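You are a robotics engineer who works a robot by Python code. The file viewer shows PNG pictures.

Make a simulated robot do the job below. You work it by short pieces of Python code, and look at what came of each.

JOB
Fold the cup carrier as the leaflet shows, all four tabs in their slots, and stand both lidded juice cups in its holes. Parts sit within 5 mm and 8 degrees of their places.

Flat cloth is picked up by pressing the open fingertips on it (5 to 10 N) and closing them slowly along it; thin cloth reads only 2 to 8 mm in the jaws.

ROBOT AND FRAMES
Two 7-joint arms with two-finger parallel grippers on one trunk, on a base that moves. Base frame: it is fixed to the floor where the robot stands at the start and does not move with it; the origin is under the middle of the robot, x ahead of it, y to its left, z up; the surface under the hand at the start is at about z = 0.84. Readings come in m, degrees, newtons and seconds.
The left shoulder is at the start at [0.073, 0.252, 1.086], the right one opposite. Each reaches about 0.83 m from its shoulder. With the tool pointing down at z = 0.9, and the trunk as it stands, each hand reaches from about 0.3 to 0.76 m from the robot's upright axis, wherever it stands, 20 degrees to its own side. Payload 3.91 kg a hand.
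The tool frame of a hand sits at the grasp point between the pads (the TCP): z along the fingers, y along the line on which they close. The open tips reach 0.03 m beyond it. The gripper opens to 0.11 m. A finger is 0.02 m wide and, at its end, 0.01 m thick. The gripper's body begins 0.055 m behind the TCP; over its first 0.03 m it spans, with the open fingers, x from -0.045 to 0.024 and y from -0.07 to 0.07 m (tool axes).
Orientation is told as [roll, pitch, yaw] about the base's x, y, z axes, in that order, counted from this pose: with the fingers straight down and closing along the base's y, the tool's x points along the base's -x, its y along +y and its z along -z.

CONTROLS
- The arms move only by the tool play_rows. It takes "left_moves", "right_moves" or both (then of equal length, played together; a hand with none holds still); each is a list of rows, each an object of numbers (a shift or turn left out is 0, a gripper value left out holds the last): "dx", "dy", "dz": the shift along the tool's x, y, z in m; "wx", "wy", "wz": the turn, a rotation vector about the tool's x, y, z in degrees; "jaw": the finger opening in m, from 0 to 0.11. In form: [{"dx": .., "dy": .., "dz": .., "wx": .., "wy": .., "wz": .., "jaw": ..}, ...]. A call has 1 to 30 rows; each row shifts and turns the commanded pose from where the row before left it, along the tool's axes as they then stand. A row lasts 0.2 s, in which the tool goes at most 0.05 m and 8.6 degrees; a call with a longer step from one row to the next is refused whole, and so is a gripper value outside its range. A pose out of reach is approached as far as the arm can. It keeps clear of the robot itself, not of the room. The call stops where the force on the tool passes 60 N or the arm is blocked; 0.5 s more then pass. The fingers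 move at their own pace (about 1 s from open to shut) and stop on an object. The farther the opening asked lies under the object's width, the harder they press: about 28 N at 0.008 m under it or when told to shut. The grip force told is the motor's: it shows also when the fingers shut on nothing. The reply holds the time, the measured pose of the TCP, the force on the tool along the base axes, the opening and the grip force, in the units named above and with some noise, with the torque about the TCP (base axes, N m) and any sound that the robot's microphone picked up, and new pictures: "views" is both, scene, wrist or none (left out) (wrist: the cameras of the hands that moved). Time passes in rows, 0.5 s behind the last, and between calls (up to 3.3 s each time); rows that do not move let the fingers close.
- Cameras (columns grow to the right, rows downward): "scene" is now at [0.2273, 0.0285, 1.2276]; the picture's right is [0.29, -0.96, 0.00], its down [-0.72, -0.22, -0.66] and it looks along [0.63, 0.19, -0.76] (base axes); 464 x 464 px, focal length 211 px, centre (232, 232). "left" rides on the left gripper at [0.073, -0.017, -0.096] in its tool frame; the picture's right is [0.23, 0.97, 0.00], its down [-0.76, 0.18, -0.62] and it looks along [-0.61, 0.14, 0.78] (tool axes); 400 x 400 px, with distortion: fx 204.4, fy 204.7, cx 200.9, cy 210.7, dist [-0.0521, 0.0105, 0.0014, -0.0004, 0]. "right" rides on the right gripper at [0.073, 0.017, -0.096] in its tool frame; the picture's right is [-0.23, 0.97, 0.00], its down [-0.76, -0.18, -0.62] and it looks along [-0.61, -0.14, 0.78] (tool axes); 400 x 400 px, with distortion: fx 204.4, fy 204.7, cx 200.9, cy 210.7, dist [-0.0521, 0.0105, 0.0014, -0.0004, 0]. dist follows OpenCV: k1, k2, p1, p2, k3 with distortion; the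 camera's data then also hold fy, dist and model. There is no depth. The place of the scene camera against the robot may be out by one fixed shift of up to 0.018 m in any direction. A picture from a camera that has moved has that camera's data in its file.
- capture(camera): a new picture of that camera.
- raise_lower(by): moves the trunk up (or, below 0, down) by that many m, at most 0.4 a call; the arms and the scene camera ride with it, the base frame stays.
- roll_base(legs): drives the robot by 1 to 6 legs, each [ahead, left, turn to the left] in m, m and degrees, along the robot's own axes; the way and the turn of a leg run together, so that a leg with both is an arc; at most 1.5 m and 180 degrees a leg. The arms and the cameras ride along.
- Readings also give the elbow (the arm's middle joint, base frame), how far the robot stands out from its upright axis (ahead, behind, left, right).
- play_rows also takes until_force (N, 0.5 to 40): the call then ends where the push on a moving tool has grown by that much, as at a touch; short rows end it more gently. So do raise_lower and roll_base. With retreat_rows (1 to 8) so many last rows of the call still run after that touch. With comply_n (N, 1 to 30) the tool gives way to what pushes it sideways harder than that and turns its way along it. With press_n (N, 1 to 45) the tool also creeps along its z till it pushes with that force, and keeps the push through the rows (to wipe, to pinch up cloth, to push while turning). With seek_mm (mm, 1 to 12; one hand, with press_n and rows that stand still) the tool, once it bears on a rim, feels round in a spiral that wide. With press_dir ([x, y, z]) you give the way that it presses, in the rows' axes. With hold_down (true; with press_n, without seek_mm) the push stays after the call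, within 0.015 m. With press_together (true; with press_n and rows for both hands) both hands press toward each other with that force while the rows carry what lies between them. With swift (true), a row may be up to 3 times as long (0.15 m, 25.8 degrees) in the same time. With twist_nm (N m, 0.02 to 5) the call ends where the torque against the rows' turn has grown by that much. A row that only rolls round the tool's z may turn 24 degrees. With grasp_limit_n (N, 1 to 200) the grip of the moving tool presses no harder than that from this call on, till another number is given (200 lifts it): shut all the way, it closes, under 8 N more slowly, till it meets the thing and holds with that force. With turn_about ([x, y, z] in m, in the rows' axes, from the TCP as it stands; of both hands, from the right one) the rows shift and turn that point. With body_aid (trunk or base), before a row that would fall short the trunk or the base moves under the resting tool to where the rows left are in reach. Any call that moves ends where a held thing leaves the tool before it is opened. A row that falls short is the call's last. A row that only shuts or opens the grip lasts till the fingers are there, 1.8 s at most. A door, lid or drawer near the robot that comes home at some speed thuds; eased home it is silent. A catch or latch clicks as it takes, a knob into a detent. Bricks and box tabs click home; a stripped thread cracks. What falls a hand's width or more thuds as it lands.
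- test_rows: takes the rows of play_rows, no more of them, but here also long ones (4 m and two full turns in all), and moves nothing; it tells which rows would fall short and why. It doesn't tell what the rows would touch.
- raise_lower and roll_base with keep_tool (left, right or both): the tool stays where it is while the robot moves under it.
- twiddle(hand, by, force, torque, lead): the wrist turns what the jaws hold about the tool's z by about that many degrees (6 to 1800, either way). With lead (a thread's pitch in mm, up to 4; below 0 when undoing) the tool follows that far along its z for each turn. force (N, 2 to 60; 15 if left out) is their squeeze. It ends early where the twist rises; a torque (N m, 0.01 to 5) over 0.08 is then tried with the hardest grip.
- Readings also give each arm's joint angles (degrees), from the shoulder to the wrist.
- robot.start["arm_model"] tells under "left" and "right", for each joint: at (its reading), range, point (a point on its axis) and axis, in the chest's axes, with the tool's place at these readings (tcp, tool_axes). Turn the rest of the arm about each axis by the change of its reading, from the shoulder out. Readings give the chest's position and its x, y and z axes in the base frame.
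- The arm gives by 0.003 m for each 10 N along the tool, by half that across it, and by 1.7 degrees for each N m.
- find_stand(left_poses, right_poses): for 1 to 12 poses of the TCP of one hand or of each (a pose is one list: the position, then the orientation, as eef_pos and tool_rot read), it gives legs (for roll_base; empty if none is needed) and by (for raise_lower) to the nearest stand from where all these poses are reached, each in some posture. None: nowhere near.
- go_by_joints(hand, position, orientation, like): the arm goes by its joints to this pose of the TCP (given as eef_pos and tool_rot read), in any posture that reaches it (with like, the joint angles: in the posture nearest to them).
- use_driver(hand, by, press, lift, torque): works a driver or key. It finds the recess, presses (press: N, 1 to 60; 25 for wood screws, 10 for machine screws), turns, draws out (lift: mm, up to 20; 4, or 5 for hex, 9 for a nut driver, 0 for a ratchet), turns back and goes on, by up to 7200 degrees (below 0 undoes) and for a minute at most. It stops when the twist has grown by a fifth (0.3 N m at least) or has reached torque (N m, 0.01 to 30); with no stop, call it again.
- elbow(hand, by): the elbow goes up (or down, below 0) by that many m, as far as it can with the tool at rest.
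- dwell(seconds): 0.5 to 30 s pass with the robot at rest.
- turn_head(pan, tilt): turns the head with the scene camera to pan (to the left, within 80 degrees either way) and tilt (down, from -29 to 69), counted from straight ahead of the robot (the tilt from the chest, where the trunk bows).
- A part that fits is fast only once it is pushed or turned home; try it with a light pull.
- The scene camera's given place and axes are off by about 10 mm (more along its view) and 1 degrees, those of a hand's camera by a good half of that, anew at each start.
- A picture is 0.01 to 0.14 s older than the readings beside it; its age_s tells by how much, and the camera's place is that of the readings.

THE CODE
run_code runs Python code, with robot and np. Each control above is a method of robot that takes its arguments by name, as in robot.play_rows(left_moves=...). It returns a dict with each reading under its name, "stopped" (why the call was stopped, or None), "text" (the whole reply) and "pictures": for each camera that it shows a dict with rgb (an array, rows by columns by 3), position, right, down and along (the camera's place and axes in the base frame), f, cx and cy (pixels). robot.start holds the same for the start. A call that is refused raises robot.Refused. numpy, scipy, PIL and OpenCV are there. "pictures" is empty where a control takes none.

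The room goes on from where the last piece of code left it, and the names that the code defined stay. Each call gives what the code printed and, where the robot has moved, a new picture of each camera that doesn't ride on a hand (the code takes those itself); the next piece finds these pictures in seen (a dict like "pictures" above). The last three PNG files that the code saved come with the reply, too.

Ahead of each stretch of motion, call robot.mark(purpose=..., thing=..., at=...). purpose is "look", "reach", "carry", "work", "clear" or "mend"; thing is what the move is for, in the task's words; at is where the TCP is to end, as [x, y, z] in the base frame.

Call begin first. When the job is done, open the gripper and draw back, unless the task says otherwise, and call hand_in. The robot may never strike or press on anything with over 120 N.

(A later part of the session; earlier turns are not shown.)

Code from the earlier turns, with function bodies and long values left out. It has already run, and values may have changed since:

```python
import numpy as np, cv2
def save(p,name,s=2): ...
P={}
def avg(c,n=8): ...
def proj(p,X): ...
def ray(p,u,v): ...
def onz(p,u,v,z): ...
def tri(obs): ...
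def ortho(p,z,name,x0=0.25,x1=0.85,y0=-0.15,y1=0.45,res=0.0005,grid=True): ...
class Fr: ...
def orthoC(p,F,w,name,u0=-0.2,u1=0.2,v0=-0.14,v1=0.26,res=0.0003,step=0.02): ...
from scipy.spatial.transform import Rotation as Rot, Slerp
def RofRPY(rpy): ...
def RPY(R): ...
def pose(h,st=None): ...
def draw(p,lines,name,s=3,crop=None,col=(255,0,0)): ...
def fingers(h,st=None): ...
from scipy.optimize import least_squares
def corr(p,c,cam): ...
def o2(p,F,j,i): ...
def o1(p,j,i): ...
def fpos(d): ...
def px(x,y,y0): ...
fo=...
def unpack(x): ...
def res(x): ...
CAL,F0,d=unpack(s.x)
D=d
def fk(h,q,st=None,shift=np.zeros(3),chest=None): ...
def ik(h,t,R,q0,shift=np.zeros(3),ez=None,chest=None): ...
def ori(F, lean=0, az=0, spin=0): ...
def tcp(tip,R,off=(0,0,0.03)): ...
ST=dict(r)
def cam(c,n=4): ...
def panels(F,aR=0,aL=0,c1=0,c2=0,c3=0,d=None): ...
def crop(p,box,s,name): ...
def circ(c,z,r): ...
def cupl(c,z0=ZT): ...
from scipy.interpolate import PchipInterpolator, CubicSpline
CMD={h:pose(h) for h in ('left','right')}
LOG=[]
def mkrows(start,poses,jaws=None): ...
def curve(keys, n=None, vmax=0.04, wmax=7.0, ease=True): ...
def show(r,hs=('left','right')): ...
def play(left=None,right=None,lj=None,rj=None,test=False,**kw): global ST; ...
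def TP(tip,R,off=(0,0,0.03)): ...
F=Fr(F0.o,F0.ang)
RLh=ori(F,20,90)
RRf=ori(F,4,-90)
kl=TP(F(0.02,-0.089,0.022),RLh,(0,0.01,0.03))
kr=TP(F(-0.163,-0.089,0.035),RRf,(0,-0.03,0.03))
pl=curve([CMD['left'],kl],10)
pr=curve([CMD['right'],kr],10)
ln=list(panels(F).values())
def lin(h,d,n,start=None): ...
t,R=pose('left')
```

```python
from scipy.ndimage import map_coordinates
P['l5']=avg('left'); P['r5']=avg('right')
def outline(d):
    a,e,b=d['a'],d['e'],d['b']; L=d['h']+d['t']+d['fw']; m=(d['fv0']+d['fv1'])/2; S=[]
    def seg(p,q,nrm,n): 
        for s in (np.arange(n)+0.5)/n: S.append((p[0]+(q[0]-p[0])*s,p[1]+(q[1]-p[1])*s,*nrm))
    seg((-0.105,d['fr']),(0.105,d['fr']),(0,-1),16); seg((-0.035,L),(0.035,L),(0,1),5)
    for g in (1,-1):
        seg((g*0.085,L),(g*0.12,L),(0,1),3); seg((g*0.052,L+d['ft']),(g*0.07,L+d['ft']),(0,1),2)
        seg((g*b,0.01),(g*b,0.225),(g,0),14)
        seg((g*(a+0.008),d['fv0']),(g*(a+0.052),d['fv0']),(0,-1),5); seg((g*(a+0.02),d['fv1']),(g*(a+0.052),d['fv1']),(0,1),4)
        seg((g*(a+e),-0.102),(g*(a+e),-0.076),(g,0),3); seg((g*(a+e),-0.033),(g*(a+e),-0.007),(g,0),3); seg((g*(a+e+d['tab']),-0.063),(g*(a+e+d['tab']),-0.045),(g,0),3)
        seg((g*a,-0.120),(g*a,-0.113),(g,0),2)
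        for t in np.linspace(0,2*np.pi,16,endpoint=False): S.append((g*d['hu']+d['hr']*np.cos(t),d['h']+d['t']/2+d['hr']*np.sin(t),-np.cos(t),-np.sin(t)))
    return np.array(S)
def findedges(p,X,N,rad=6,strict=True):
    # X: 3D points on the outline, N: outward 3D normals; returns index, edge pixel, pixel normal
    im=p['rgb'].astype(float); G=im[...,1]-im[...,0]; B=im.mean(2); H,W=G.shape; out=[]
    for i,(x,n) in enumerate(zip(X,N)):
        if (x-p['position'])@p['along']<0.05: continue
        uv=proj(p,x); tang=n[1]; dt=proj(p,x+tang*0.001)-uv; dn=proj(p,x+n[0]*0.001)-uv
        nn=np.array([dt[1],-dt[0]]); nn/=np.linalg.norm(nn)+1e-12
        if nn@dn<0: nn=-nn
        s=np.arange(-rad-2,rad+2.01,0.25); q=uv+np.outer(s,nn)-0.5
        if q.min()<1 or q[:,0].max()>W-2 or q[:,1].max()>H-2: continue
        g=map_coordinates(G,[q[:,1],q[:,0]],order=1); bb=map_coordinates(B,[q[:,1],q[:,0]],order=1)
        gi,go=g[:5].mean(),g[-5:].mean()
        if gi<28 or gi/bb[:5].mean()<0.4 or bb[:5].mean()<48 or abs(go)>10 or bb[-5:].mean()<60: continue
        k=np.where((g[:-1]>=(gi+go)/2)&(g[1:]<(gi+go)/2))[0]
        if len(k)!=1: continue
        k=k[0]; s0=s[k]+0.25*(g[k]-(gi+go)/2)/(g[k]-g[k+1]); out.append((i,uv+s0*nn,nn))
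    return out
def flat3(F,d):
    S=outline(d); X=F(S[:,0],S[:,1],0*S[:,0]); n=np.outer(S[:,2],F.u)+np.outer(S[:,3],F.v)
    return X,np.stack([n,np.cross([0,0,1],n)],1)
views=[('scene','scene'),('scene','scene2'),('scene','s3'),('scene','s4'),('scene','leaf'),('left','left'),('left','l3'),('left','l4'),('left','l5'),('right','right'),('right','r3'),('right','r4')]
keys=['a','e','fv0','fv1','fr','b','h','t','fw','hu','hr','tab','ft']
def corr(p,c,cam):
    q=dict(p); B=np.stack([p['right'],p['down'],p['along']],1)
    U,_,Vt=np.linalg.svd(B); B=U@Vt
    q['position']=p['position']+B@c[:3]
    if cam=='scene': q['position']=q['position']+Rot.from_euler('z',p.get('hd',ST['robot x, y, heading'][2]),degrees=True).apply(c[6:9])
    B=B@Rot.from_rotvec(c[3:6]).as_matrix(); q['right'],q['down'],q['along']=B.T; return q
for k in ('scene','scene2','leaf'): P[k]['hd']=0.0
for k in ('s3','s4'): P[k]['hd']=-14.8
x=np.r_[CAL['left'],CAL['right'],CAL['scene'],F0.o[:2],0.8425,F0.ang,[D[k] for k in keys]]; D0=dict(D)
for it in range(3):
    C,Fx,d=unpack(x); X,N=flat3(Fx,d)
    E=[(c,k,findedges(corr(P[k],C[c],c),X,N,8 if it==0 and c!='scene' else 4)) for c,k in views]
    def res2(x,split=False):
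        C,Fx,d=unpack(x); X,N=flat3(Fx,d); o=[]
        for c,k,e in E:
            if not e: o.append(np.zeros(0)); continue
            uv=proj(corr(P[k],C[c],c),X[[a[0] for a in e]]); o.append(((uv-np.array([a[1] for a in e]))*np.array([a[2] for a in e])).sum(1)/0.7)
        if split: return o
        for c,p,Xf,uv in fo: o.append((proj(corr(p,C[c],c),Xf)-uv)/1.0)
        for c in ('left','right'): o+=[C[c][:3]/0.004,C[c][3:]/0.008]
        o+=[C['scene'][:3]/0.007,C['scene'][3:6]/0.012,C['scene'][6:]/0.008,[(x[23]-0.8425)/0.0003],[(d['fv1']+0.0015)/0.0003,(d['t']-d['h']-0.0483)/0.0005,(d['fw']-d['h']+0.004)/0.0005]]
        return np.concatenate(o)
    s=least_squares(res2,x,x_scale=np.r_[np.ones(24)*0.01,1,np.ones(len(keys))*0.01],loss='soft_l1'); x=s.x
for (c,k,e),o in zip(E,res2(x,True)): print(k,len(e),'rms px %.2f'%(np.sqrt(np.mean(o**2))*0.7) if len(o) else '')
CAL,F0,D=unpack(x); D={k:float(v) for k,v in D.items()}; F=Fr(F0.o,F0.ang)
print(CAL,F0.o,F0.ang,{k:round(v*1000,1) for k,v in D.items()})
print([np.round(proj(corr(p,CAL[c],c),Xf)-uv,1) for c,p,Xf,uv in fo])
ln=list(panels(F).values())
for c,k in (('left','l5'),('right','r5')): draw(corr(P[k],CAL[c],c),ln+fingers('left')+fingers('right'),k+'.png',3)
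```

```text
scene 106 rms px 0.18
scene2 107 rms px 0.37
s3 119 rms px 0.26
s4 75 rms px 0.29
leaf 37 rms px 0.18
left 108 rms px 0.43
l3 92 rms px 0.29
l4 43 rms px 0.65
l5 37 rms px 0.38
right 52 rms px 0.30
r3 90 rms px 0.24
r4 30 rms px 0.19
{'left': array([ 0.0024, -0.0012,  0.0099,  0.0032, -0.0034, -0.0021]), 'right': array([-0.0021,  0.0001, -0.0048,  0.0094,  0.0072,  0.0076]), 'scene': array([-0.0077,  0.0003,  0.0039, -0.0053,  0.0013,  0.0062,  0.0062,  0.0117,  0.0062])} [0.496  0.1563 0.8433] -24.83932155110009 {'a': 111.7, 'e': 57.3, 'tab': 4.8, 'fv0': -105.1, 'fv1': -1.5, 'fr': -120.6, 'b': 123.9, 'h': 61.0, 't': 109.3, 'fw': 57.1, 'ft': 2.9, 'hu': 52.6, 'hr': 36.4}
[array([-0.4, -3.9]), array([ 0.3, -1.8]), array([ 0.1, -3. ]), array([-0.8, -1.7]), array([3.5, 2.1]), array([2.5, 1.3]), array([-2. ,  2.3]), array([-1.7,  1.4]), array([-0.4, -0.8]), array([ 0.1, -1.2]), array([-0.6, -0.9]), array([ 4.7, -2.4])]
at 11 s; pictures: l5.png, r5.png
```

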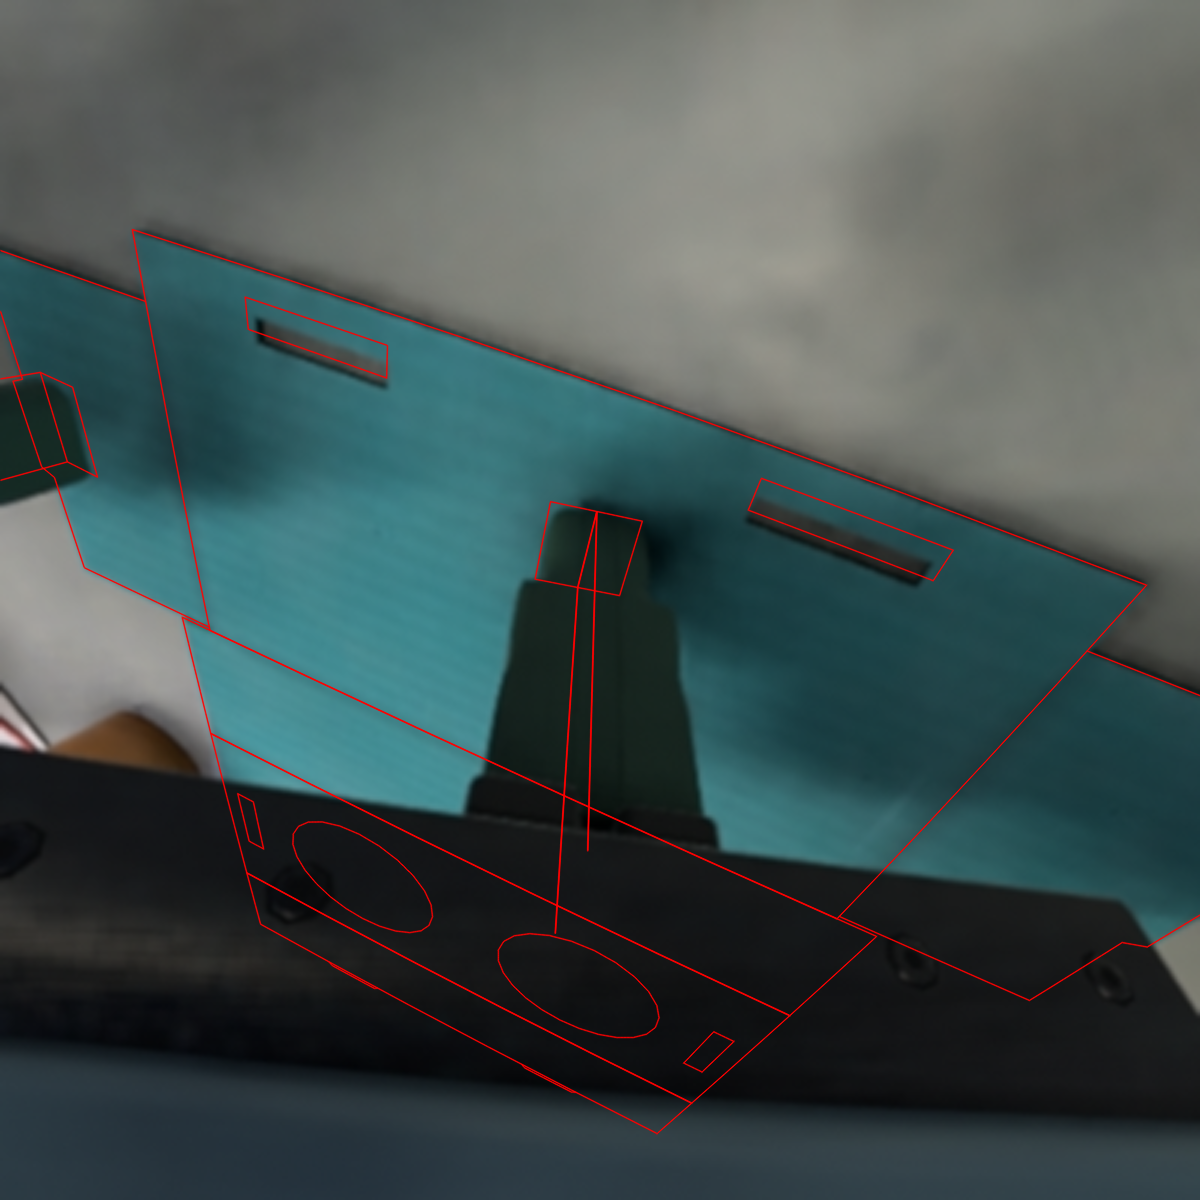

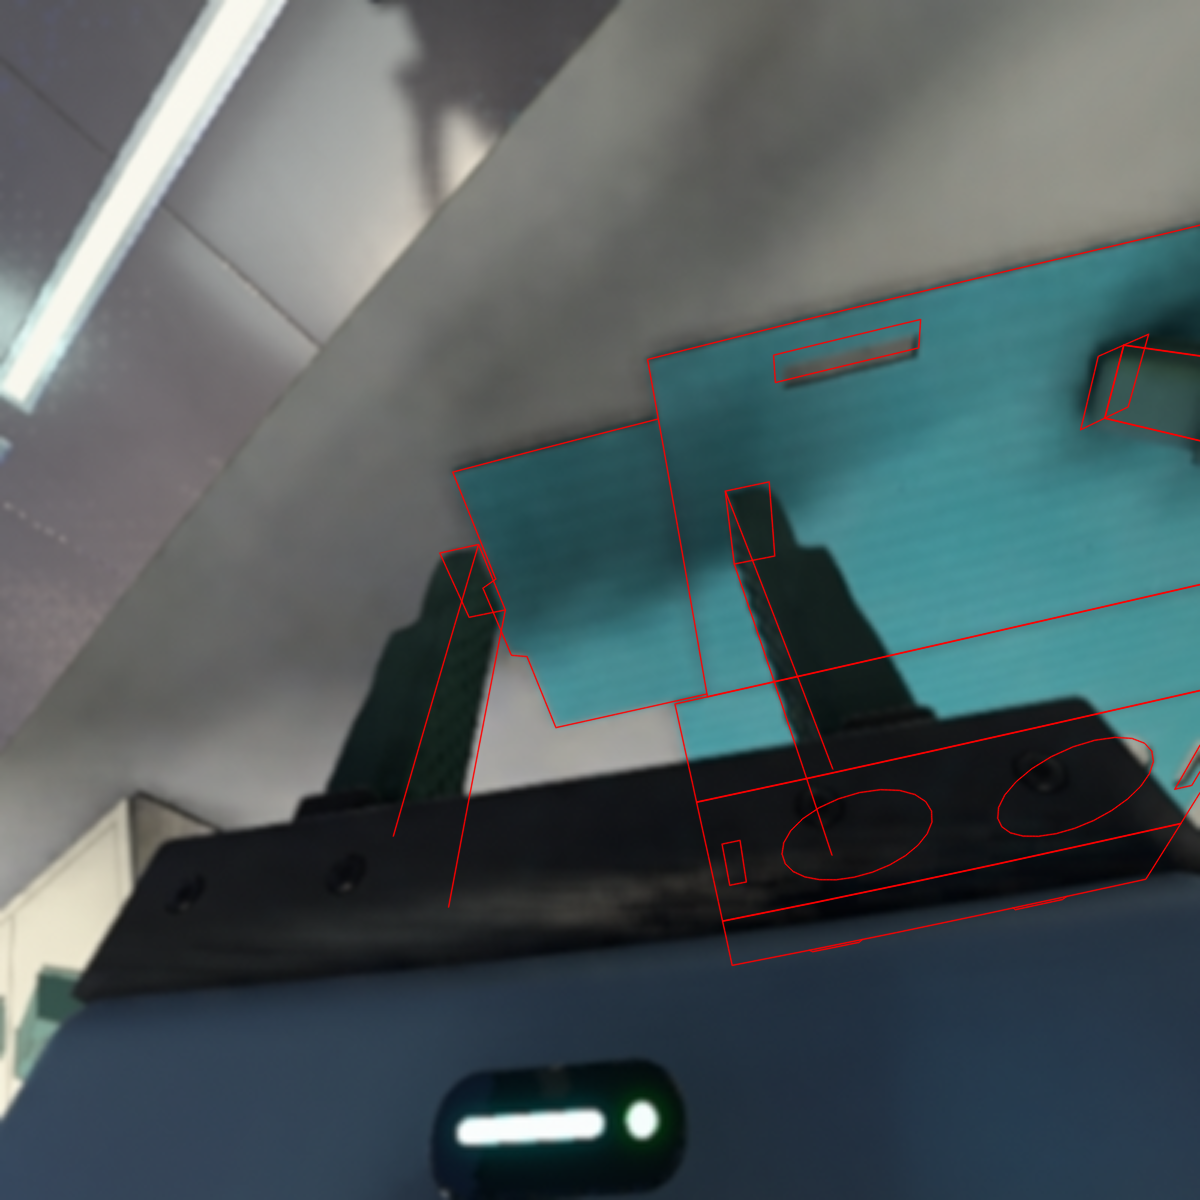

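```python
def pd(h,dirv): return [float(x) for x in CMD[h][1].T@np.array(dirv,float)]
t,R=CMD['left']
robot.mark(purpose="work",thing="cup carrier: slide clear of the cup and hold down",at=list(map(float,t+F.u*0.02)))
ps=[(t,R)]*2+curve([(t,R),(t+F.u*0.02,R)],5)+[(t+F.u*0.02,R)]*1
r=play(ps,press_n=12,press_dir=pd('left',[0,0,-1]),hold_down=True)
def snap(tag,cams=('scene','left','right'),n=3):
    out={}
    for c in cams:
        p=avg(c,n); p['hd']=ST['robot x, y, heading'][2]; P[tag+c]=p; out[c]=corr(p,CAL[c],c)
    return out
def fitflat(V,F,rad=6,sel=None):
    x=np.r_[F.o[:2],F.ang]
    for it in range(3):
        X,N=flat3(Fr([x[0],x[1],F.o[2]],x[2]),D); idx=np.arange(len(X)) if sel is None else np.where(sel(outline(D)))[0]
        E=[(p,findedges(p,X[idx],N[idx],rad if it==0 else 4)) for p in V.values()]
        def rs(x):
            X,N=flat3(Fr([x[0],x[1],F.o[2]],x[2]),D); X=X[idx]
            return np.concatenate([((proj(p,X[[a[0] for a in e]])-np.array([a[1] for a in e]))*np.array([a[2] for a in e])).sum(1) for p,e in E if e])
        s=least_squares(rs,x,x_scale=[0.01,0.01,1],loss='soft_l1',f_scale=0.5); x=s.x
    print('fit',x,len(s.fun),np.sqrt(np.mean(s.fun**2))); return Fr([x[0],x[1],F.o[2]],x[2])
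def overlay(V,ln,s=3):
    for c,p in V.items(): draw(p,ln+fingers('left')+fingers('right'),c+'.png',s)
V=snap('6'); F=fitflat(V,Fr(F0(0.019,0,0.),F0.ang),8); print(F0.inv(F.o))
overlay(V,list(panels(F).values()))
```

```text
t 12.7 stopped: None
  left tip uvw [ 31.1 -86.8   2.8] tcp [0.4347 0.2305 0.8742] [-20.4, -0.2, -25.1] F [-2.0, -3.6, 10.0] T [-0.13, 0.07, -0.01] jaw 0.0 21.8 elb [0.43 0.6  1.04] cmd-err [-1.1 -0.8 -0.5]
  right tip uvw [-132.4  -86.8   31. ] tcp [0.3607 0.0706 0.9042] [4.2, -0.1, -24.6] F [-0.9, 0.6, -0.2] T [-0.02, 0.02, 0.02] jaw 0.0594 0.0 elb [ 0.26 -0.23  1.11] cmd-err [-1.6 -0.4  0.3]
  >> left joints allow a turn about the tool's z of: [230.0, -110.0]
fit [  0.5035   0.1695 -25.9326] 147 0.3111535808504413
[0.0151 0.0013 0.    ]
at 13 s; pictures: scene, scene.png, left.png, right.png
```

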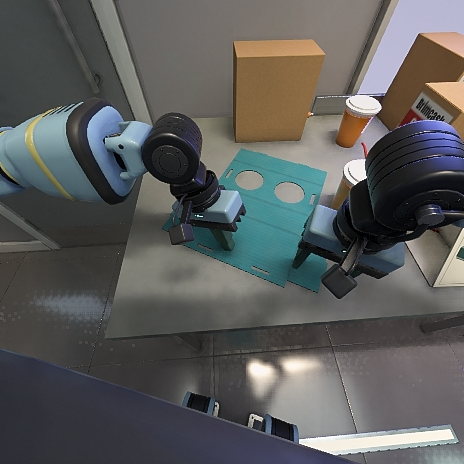

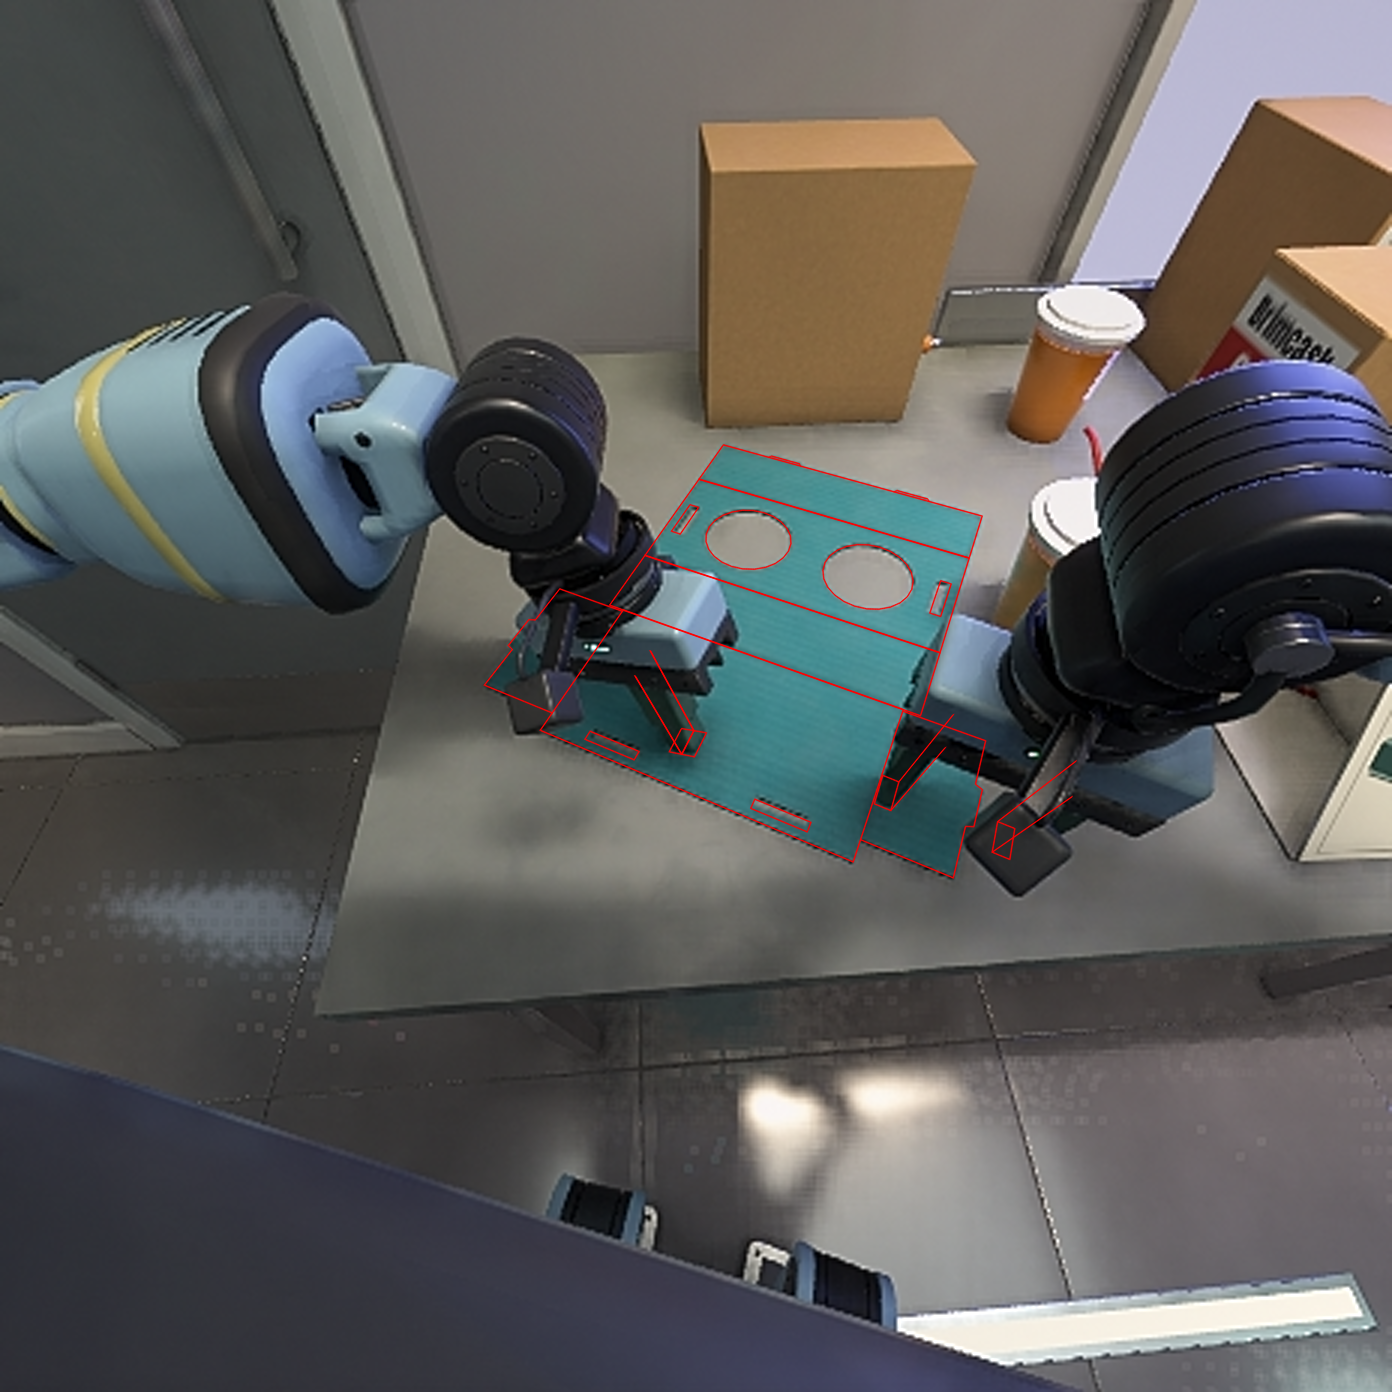

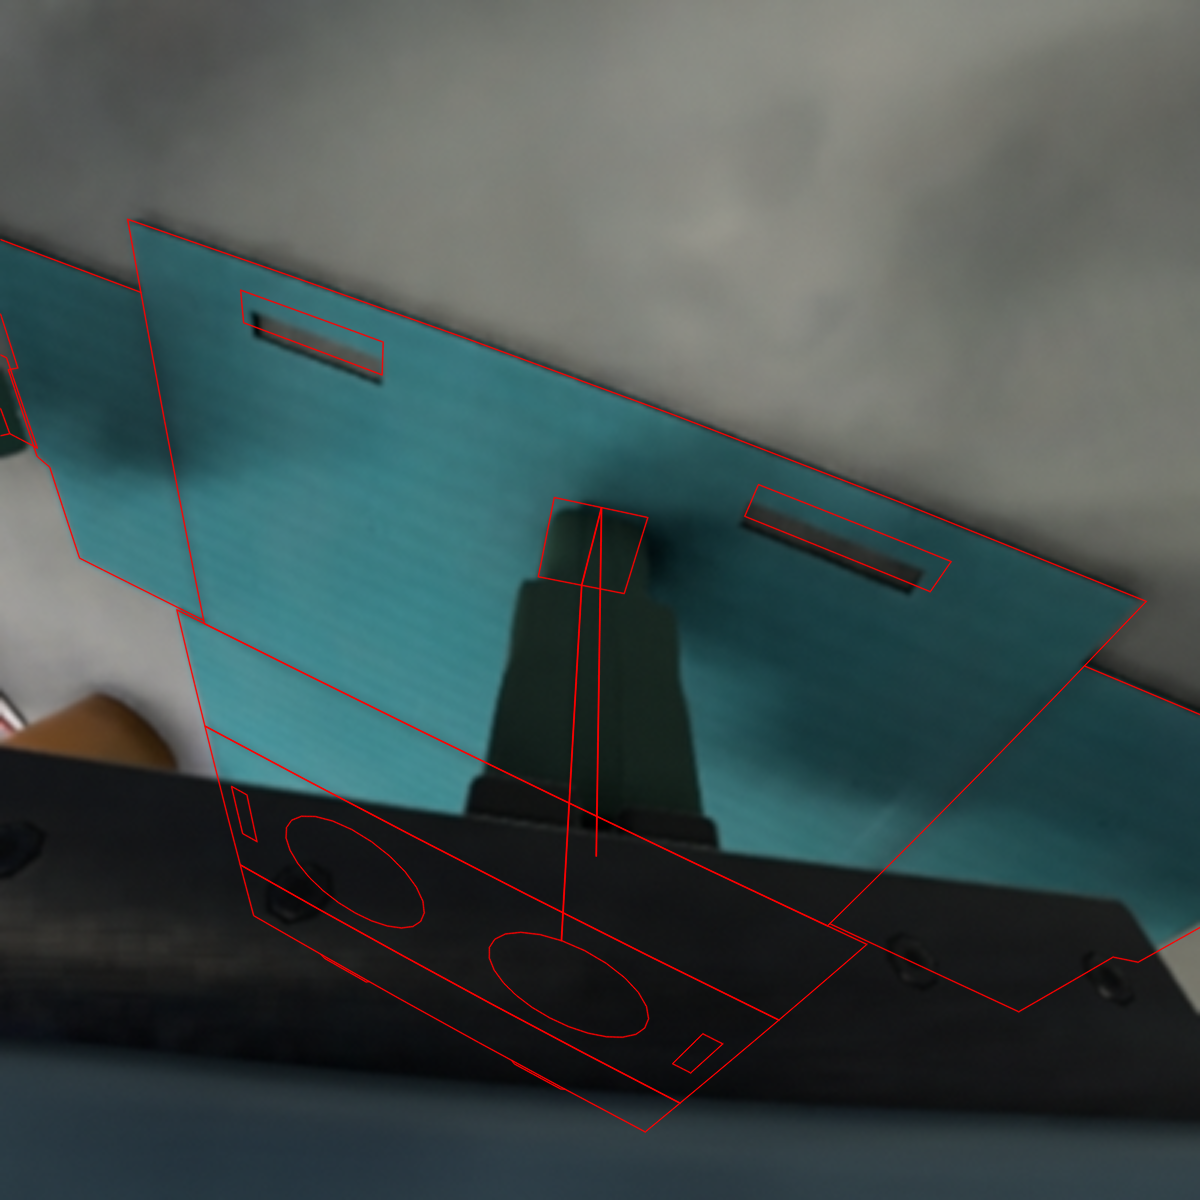

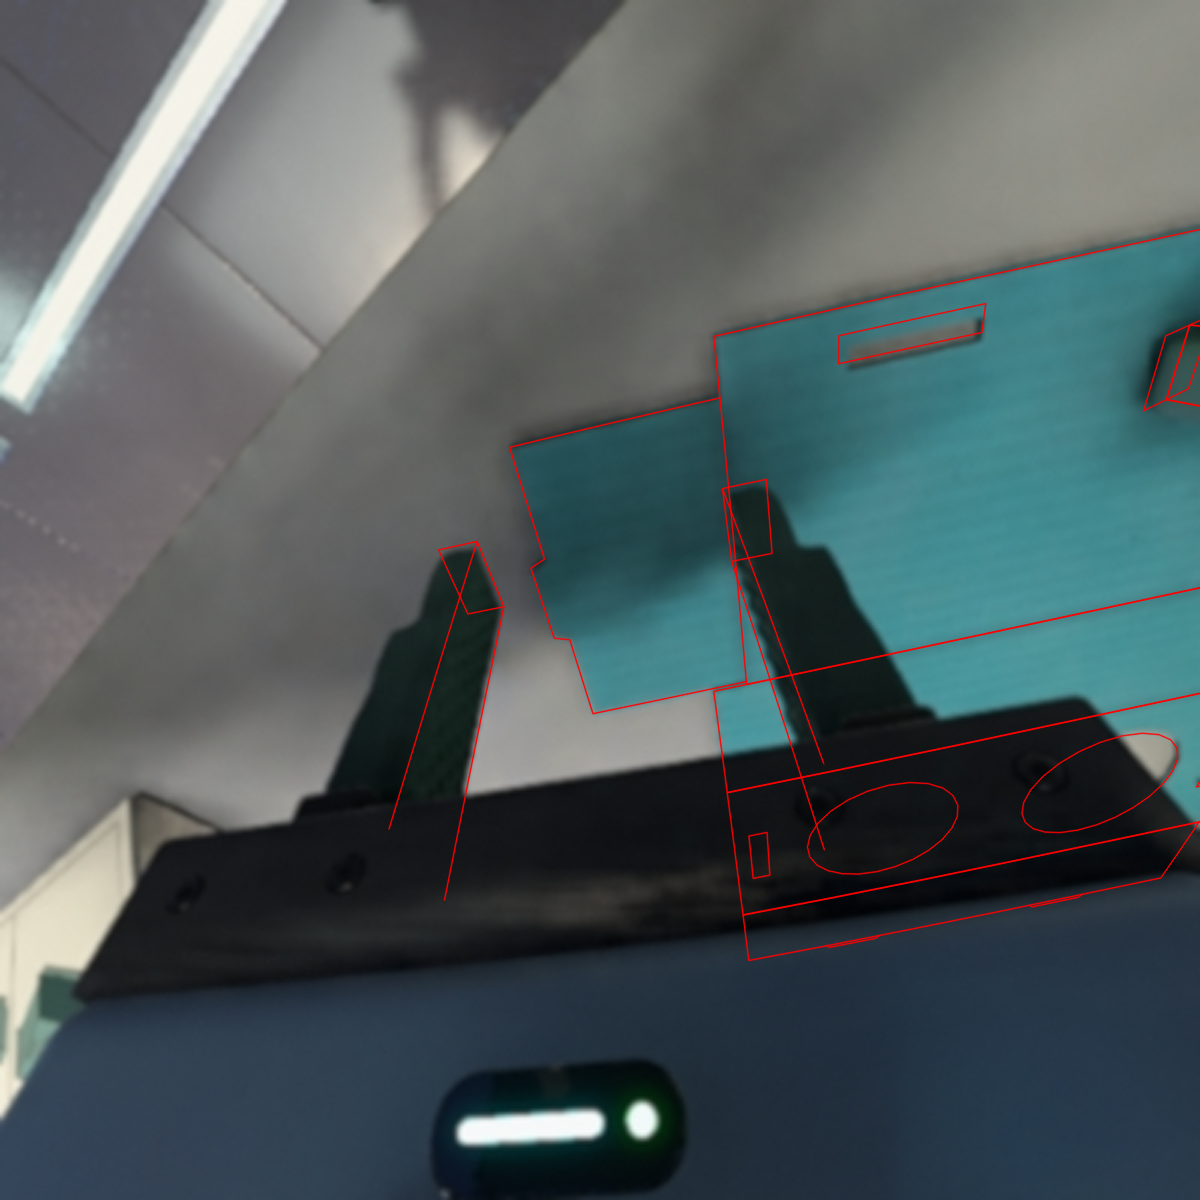

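```python
CMD['right']=pose('right')
RRf=ori(F,4,-90); offR=(0,-0.0297,0.03)
k1=TP(F(-0.1735,-0.088,0.004),RRf,offR)
robot.mark(purpose="reach",thing="right end flap's edge",at=list(map(float,k1[0]-[0,0,0.006])))
ps=curve([CMD['right'],k1],6,ease=False)+lin('right',[0,0,-0.009],7,k1)
r=play(right=ps,until_force=2.5)
def padpos(h,off):
    t,R=pose(h); return np.round(F.inv(t+R@np.array(off))*1000,1)
print(padpos('right',offR),padpos('right',(0,-0.0397,0.03)),padpos('right',(0,0.0297,0.03)))
```

```text
t 15.9 stopped: stopped in row 13 (right hand): the force on the tool changed by as much as was asked; the commanded pose now lies on the row's line, as far along as the tool got
  left tip uvw [ 14.5 -88.3   2.6] tcp [0.4348 0.2306 0.874 ] [-20.3, -0.2, -25.1] F [-2.3, -2.8, 12.2] T [-0.11, 0.1, -0.01] jaw 0.0 21.6 elb [0.43 0.6  1.04] cmd-err [ 0.1  0.1 -0.2]
  right tip uvw [-144.8  -86.8   -1.1] tcp [0.3611 0.0755 0.8721] [3.9, -0.4, -25.7] F [0.6, -0.2, -0.1] T [-0.03, -0.01, -0.01] jaw 0.0594 0.1 elb [ 0.26 -0.23  1.09] cmd-err [ 0.5 -1.2  1.8]
  >> right joints allow a turn about the tool's z of: [250.0, -90.0]
  >> stopped in row 13 (right hand): the force on the tool changed by as much as was asked; the commanded pose now lies on the row's line, as far along as the tool got
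[-174.4  -86.6   -3.2] [-184.4  -86.6   -3.8] [-115.1  -86.9    0.9]
at 16 s; pictures: scene
```

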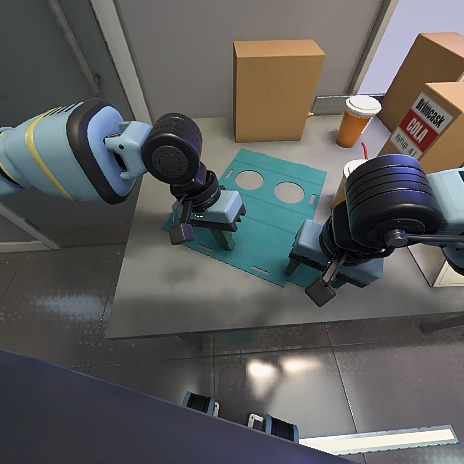

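```python
t,R=CMD['right']; e=D['e']
ths=[0,0,0,0,0,0,2,5,9,14,20,27,34,41,47,52,55]
ps=[(t+F.u*e*(1-np.cos(np.radians(a)))+F.w*e*np.sin(np.radians(a)),R) for a in ths]
robot.mark(purpose="work",thing="fold up the right end flap",at=list(map(float,ps[-1][0]+F.u*0.005)))
r=play(right=ps,press_n=6,press_dir=pd('right',F.u))
print(padpos('right',offR))
V=snap('7'); overlay(V,list(panels(F,aR=55).values()))
```

```text
t 19.8 stopped: None
  left tip uvw [ 16.1 -88.    1. ] tcp [0.4358 0.2318 0.8725] [-20.1, 0.0, -24.9] F [-1.0, 0.0, 12.8] T [-0.02, 0.02, 0.0] jaw 0.0 22.0 elb [0.43 0.6  1.04] cmd-err [ 1.1  1.3 -1.7]
  right tip uvw [-101.8  -87.1   46.9] tcp [0.3796 0.1143 0.9201] [3.9, -0.4, -25.7] F [0.1, -0.5, -0.5] T [-0.03, 0.03, 0.02] jaw 0.0594 0.0 elb [ 0.29 -0.19  1.12] cmd-err [ 7.8 16.8  1. ]
  >> right joints allow a turn about the tool's z of: [250.0, -90.0]
[-131.4  -87.    44.8]
at 20 s; pictures: scene, scene.png, left.png, right.png
```

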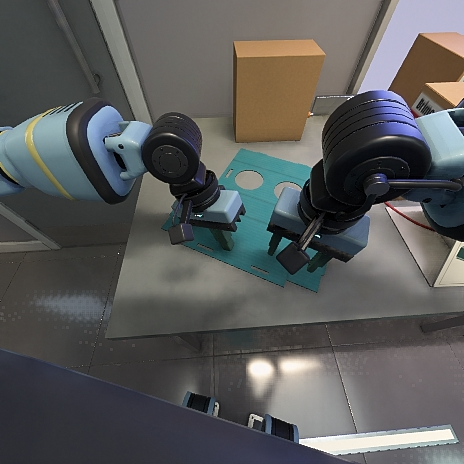

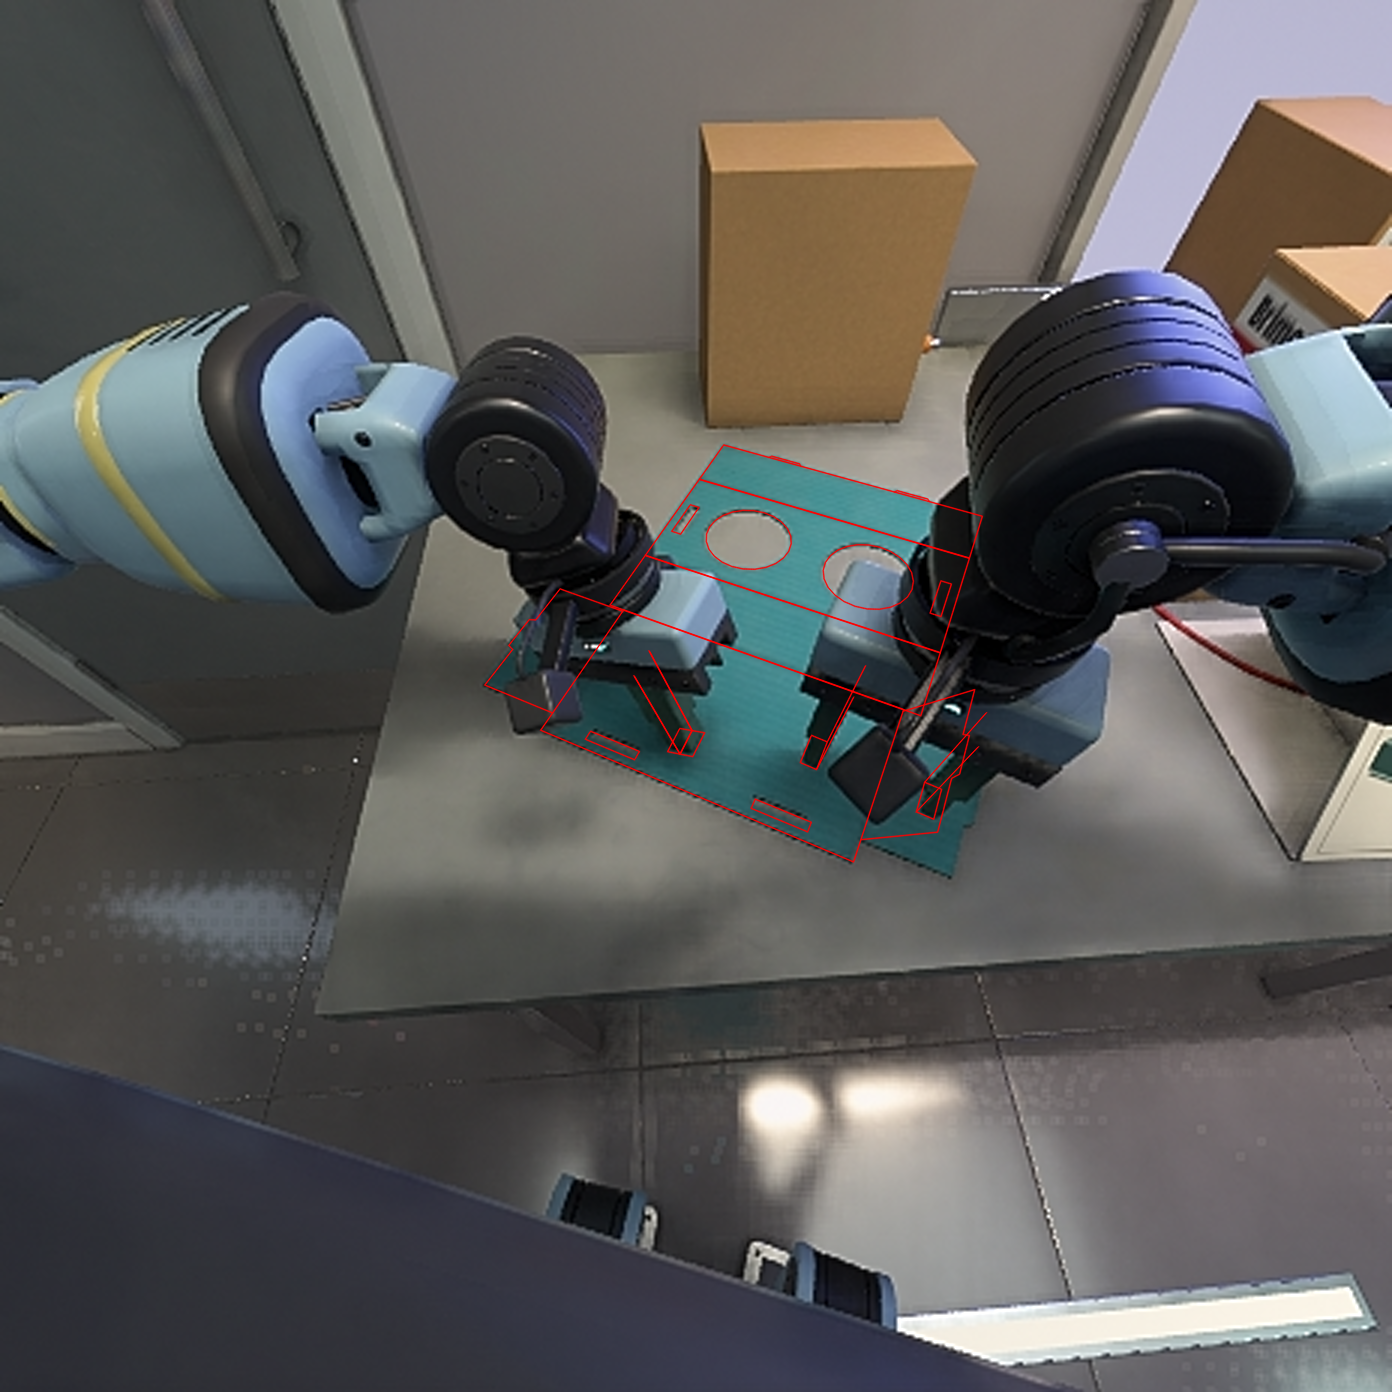

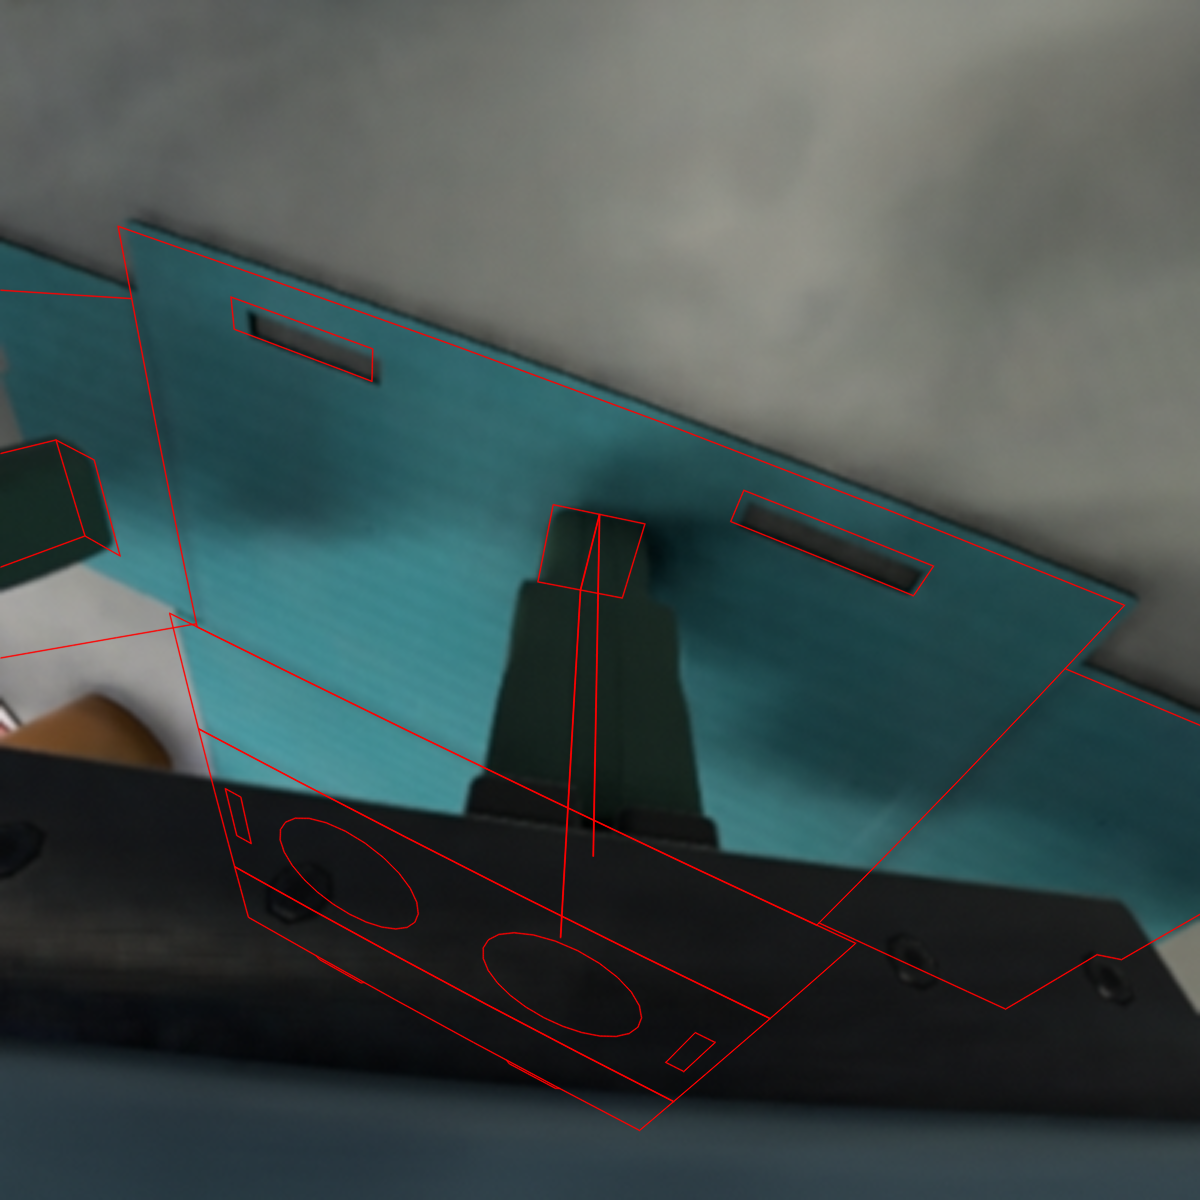

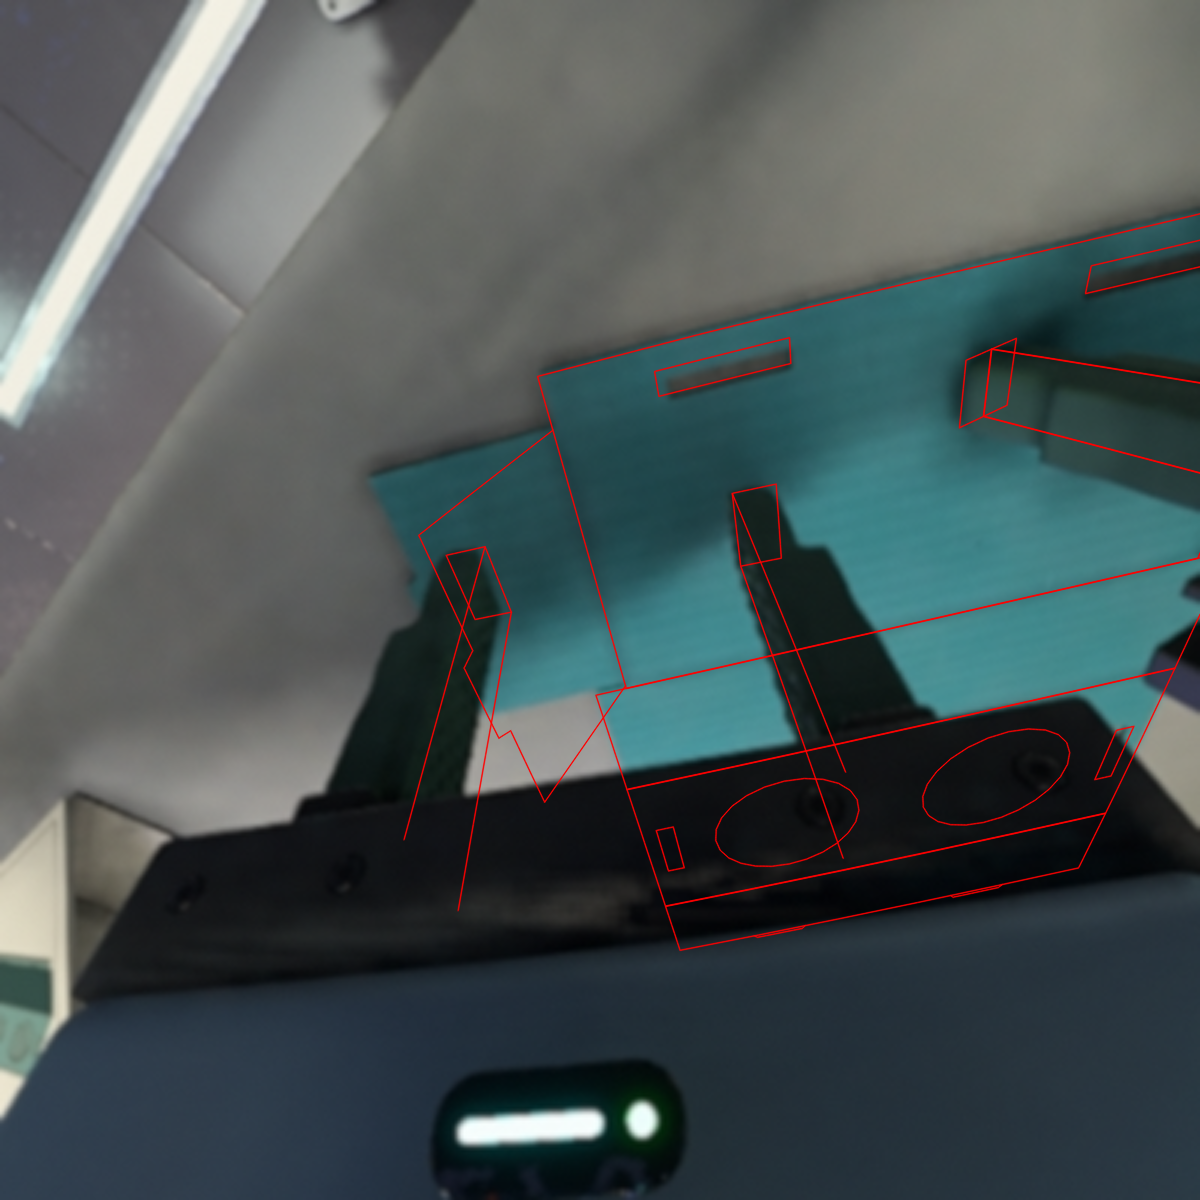

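```python
print(LOG[-1]['text'])
V=snap('7',n=6)
F=fitflat({'s':V['scene'],'r':V['right']},F,4,sel=lambda S:S[:,0]>-0.115)
ln=list(panels(F,aR=0).values())+[panels(F,aR=10)['fR']]
draw(V['right'],ln,'a.png',6,(100,110,280,260)); draw(V['scene'],ln,'b.png',10,(260,230,350,310))
print([ (np.round(l['left_eef_pos'],4),np.round(l['right_eef_pos'],4)) for l in LOG])
```

```text
time: 19.8
left_eef_pos: [0.4358, 0.2318, 0.8725]
left_tool_rot: [-20.1, 0.0, -24.9]
left_force: [-1.0, 0.0, 12.8]
left_still pressing with: 12
left_torque: [-0.02, 0.02, 0.0]
left_gripper_width: 0.0
left_grip_force: 22.0
left_joint angles: [109.6, 43.7, -83.3, 118.5, 91.3, -74.8, 63.0]
left_elbow: [0.4283, 0.6002, 1.0405]
right_eef_pos: [0.3796, 0.1143, 0.9201]
right_tool_rot: [3.9, -0.4, -25.7]
right_force: [0.1, -0.5, -0.5]
right_torque: [-0.03, 0.03, 0.02]
right_gripper_width: 0.0594
right_grip_force: 0.0
right_joint angles: [126.3, 20.5, -91.8, 114.4, -86.3, 84.3, -75.4]
right_elbow: [0.2856, -0.1947, 1.117]
right joints allow a turn about the tool's z of: [250.0, -90.0]
trunk travel left (down, up): [-0.351, 0.164]
robot x, y, heading: [-0.0074, 0.2389, -14.8]
stands out: [0.491, 0.307, 0.527, 0.396]
chest position: [0.0454, 0.2227, 1.0971]
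chest axes: [[0.8311, -0.222, -0.5099], [0.2582, 0.9661, 0.0002], [0.4926, -0.1318, 0.8602]]
head pan, tilt: [14.0, 56.0]
fit [  0.5032   0.1706 -25.9176] 69 0.2407651793920262
[(array([0.427 , 0.213 , 0.8903]), array([0.3609, 0.0708, 0.9044])), (array([0.4274, 0.2132, 0.8747]), array([0.3606, 0.071 , 0.9048])), (array([0.4347, 0.2305, 0.8742]), array([0.3607, 0.0706, 0.9042])), (array([0.4348, 0.2306, 0.874 ]), array([0.3611, 0.0755, 0.8721])), (array([0.4358, 0.2318, 0.8725]), array([0.3796, 0.1143, 0.9201]))]
at 20 s; pictures: a.png, b.png
```

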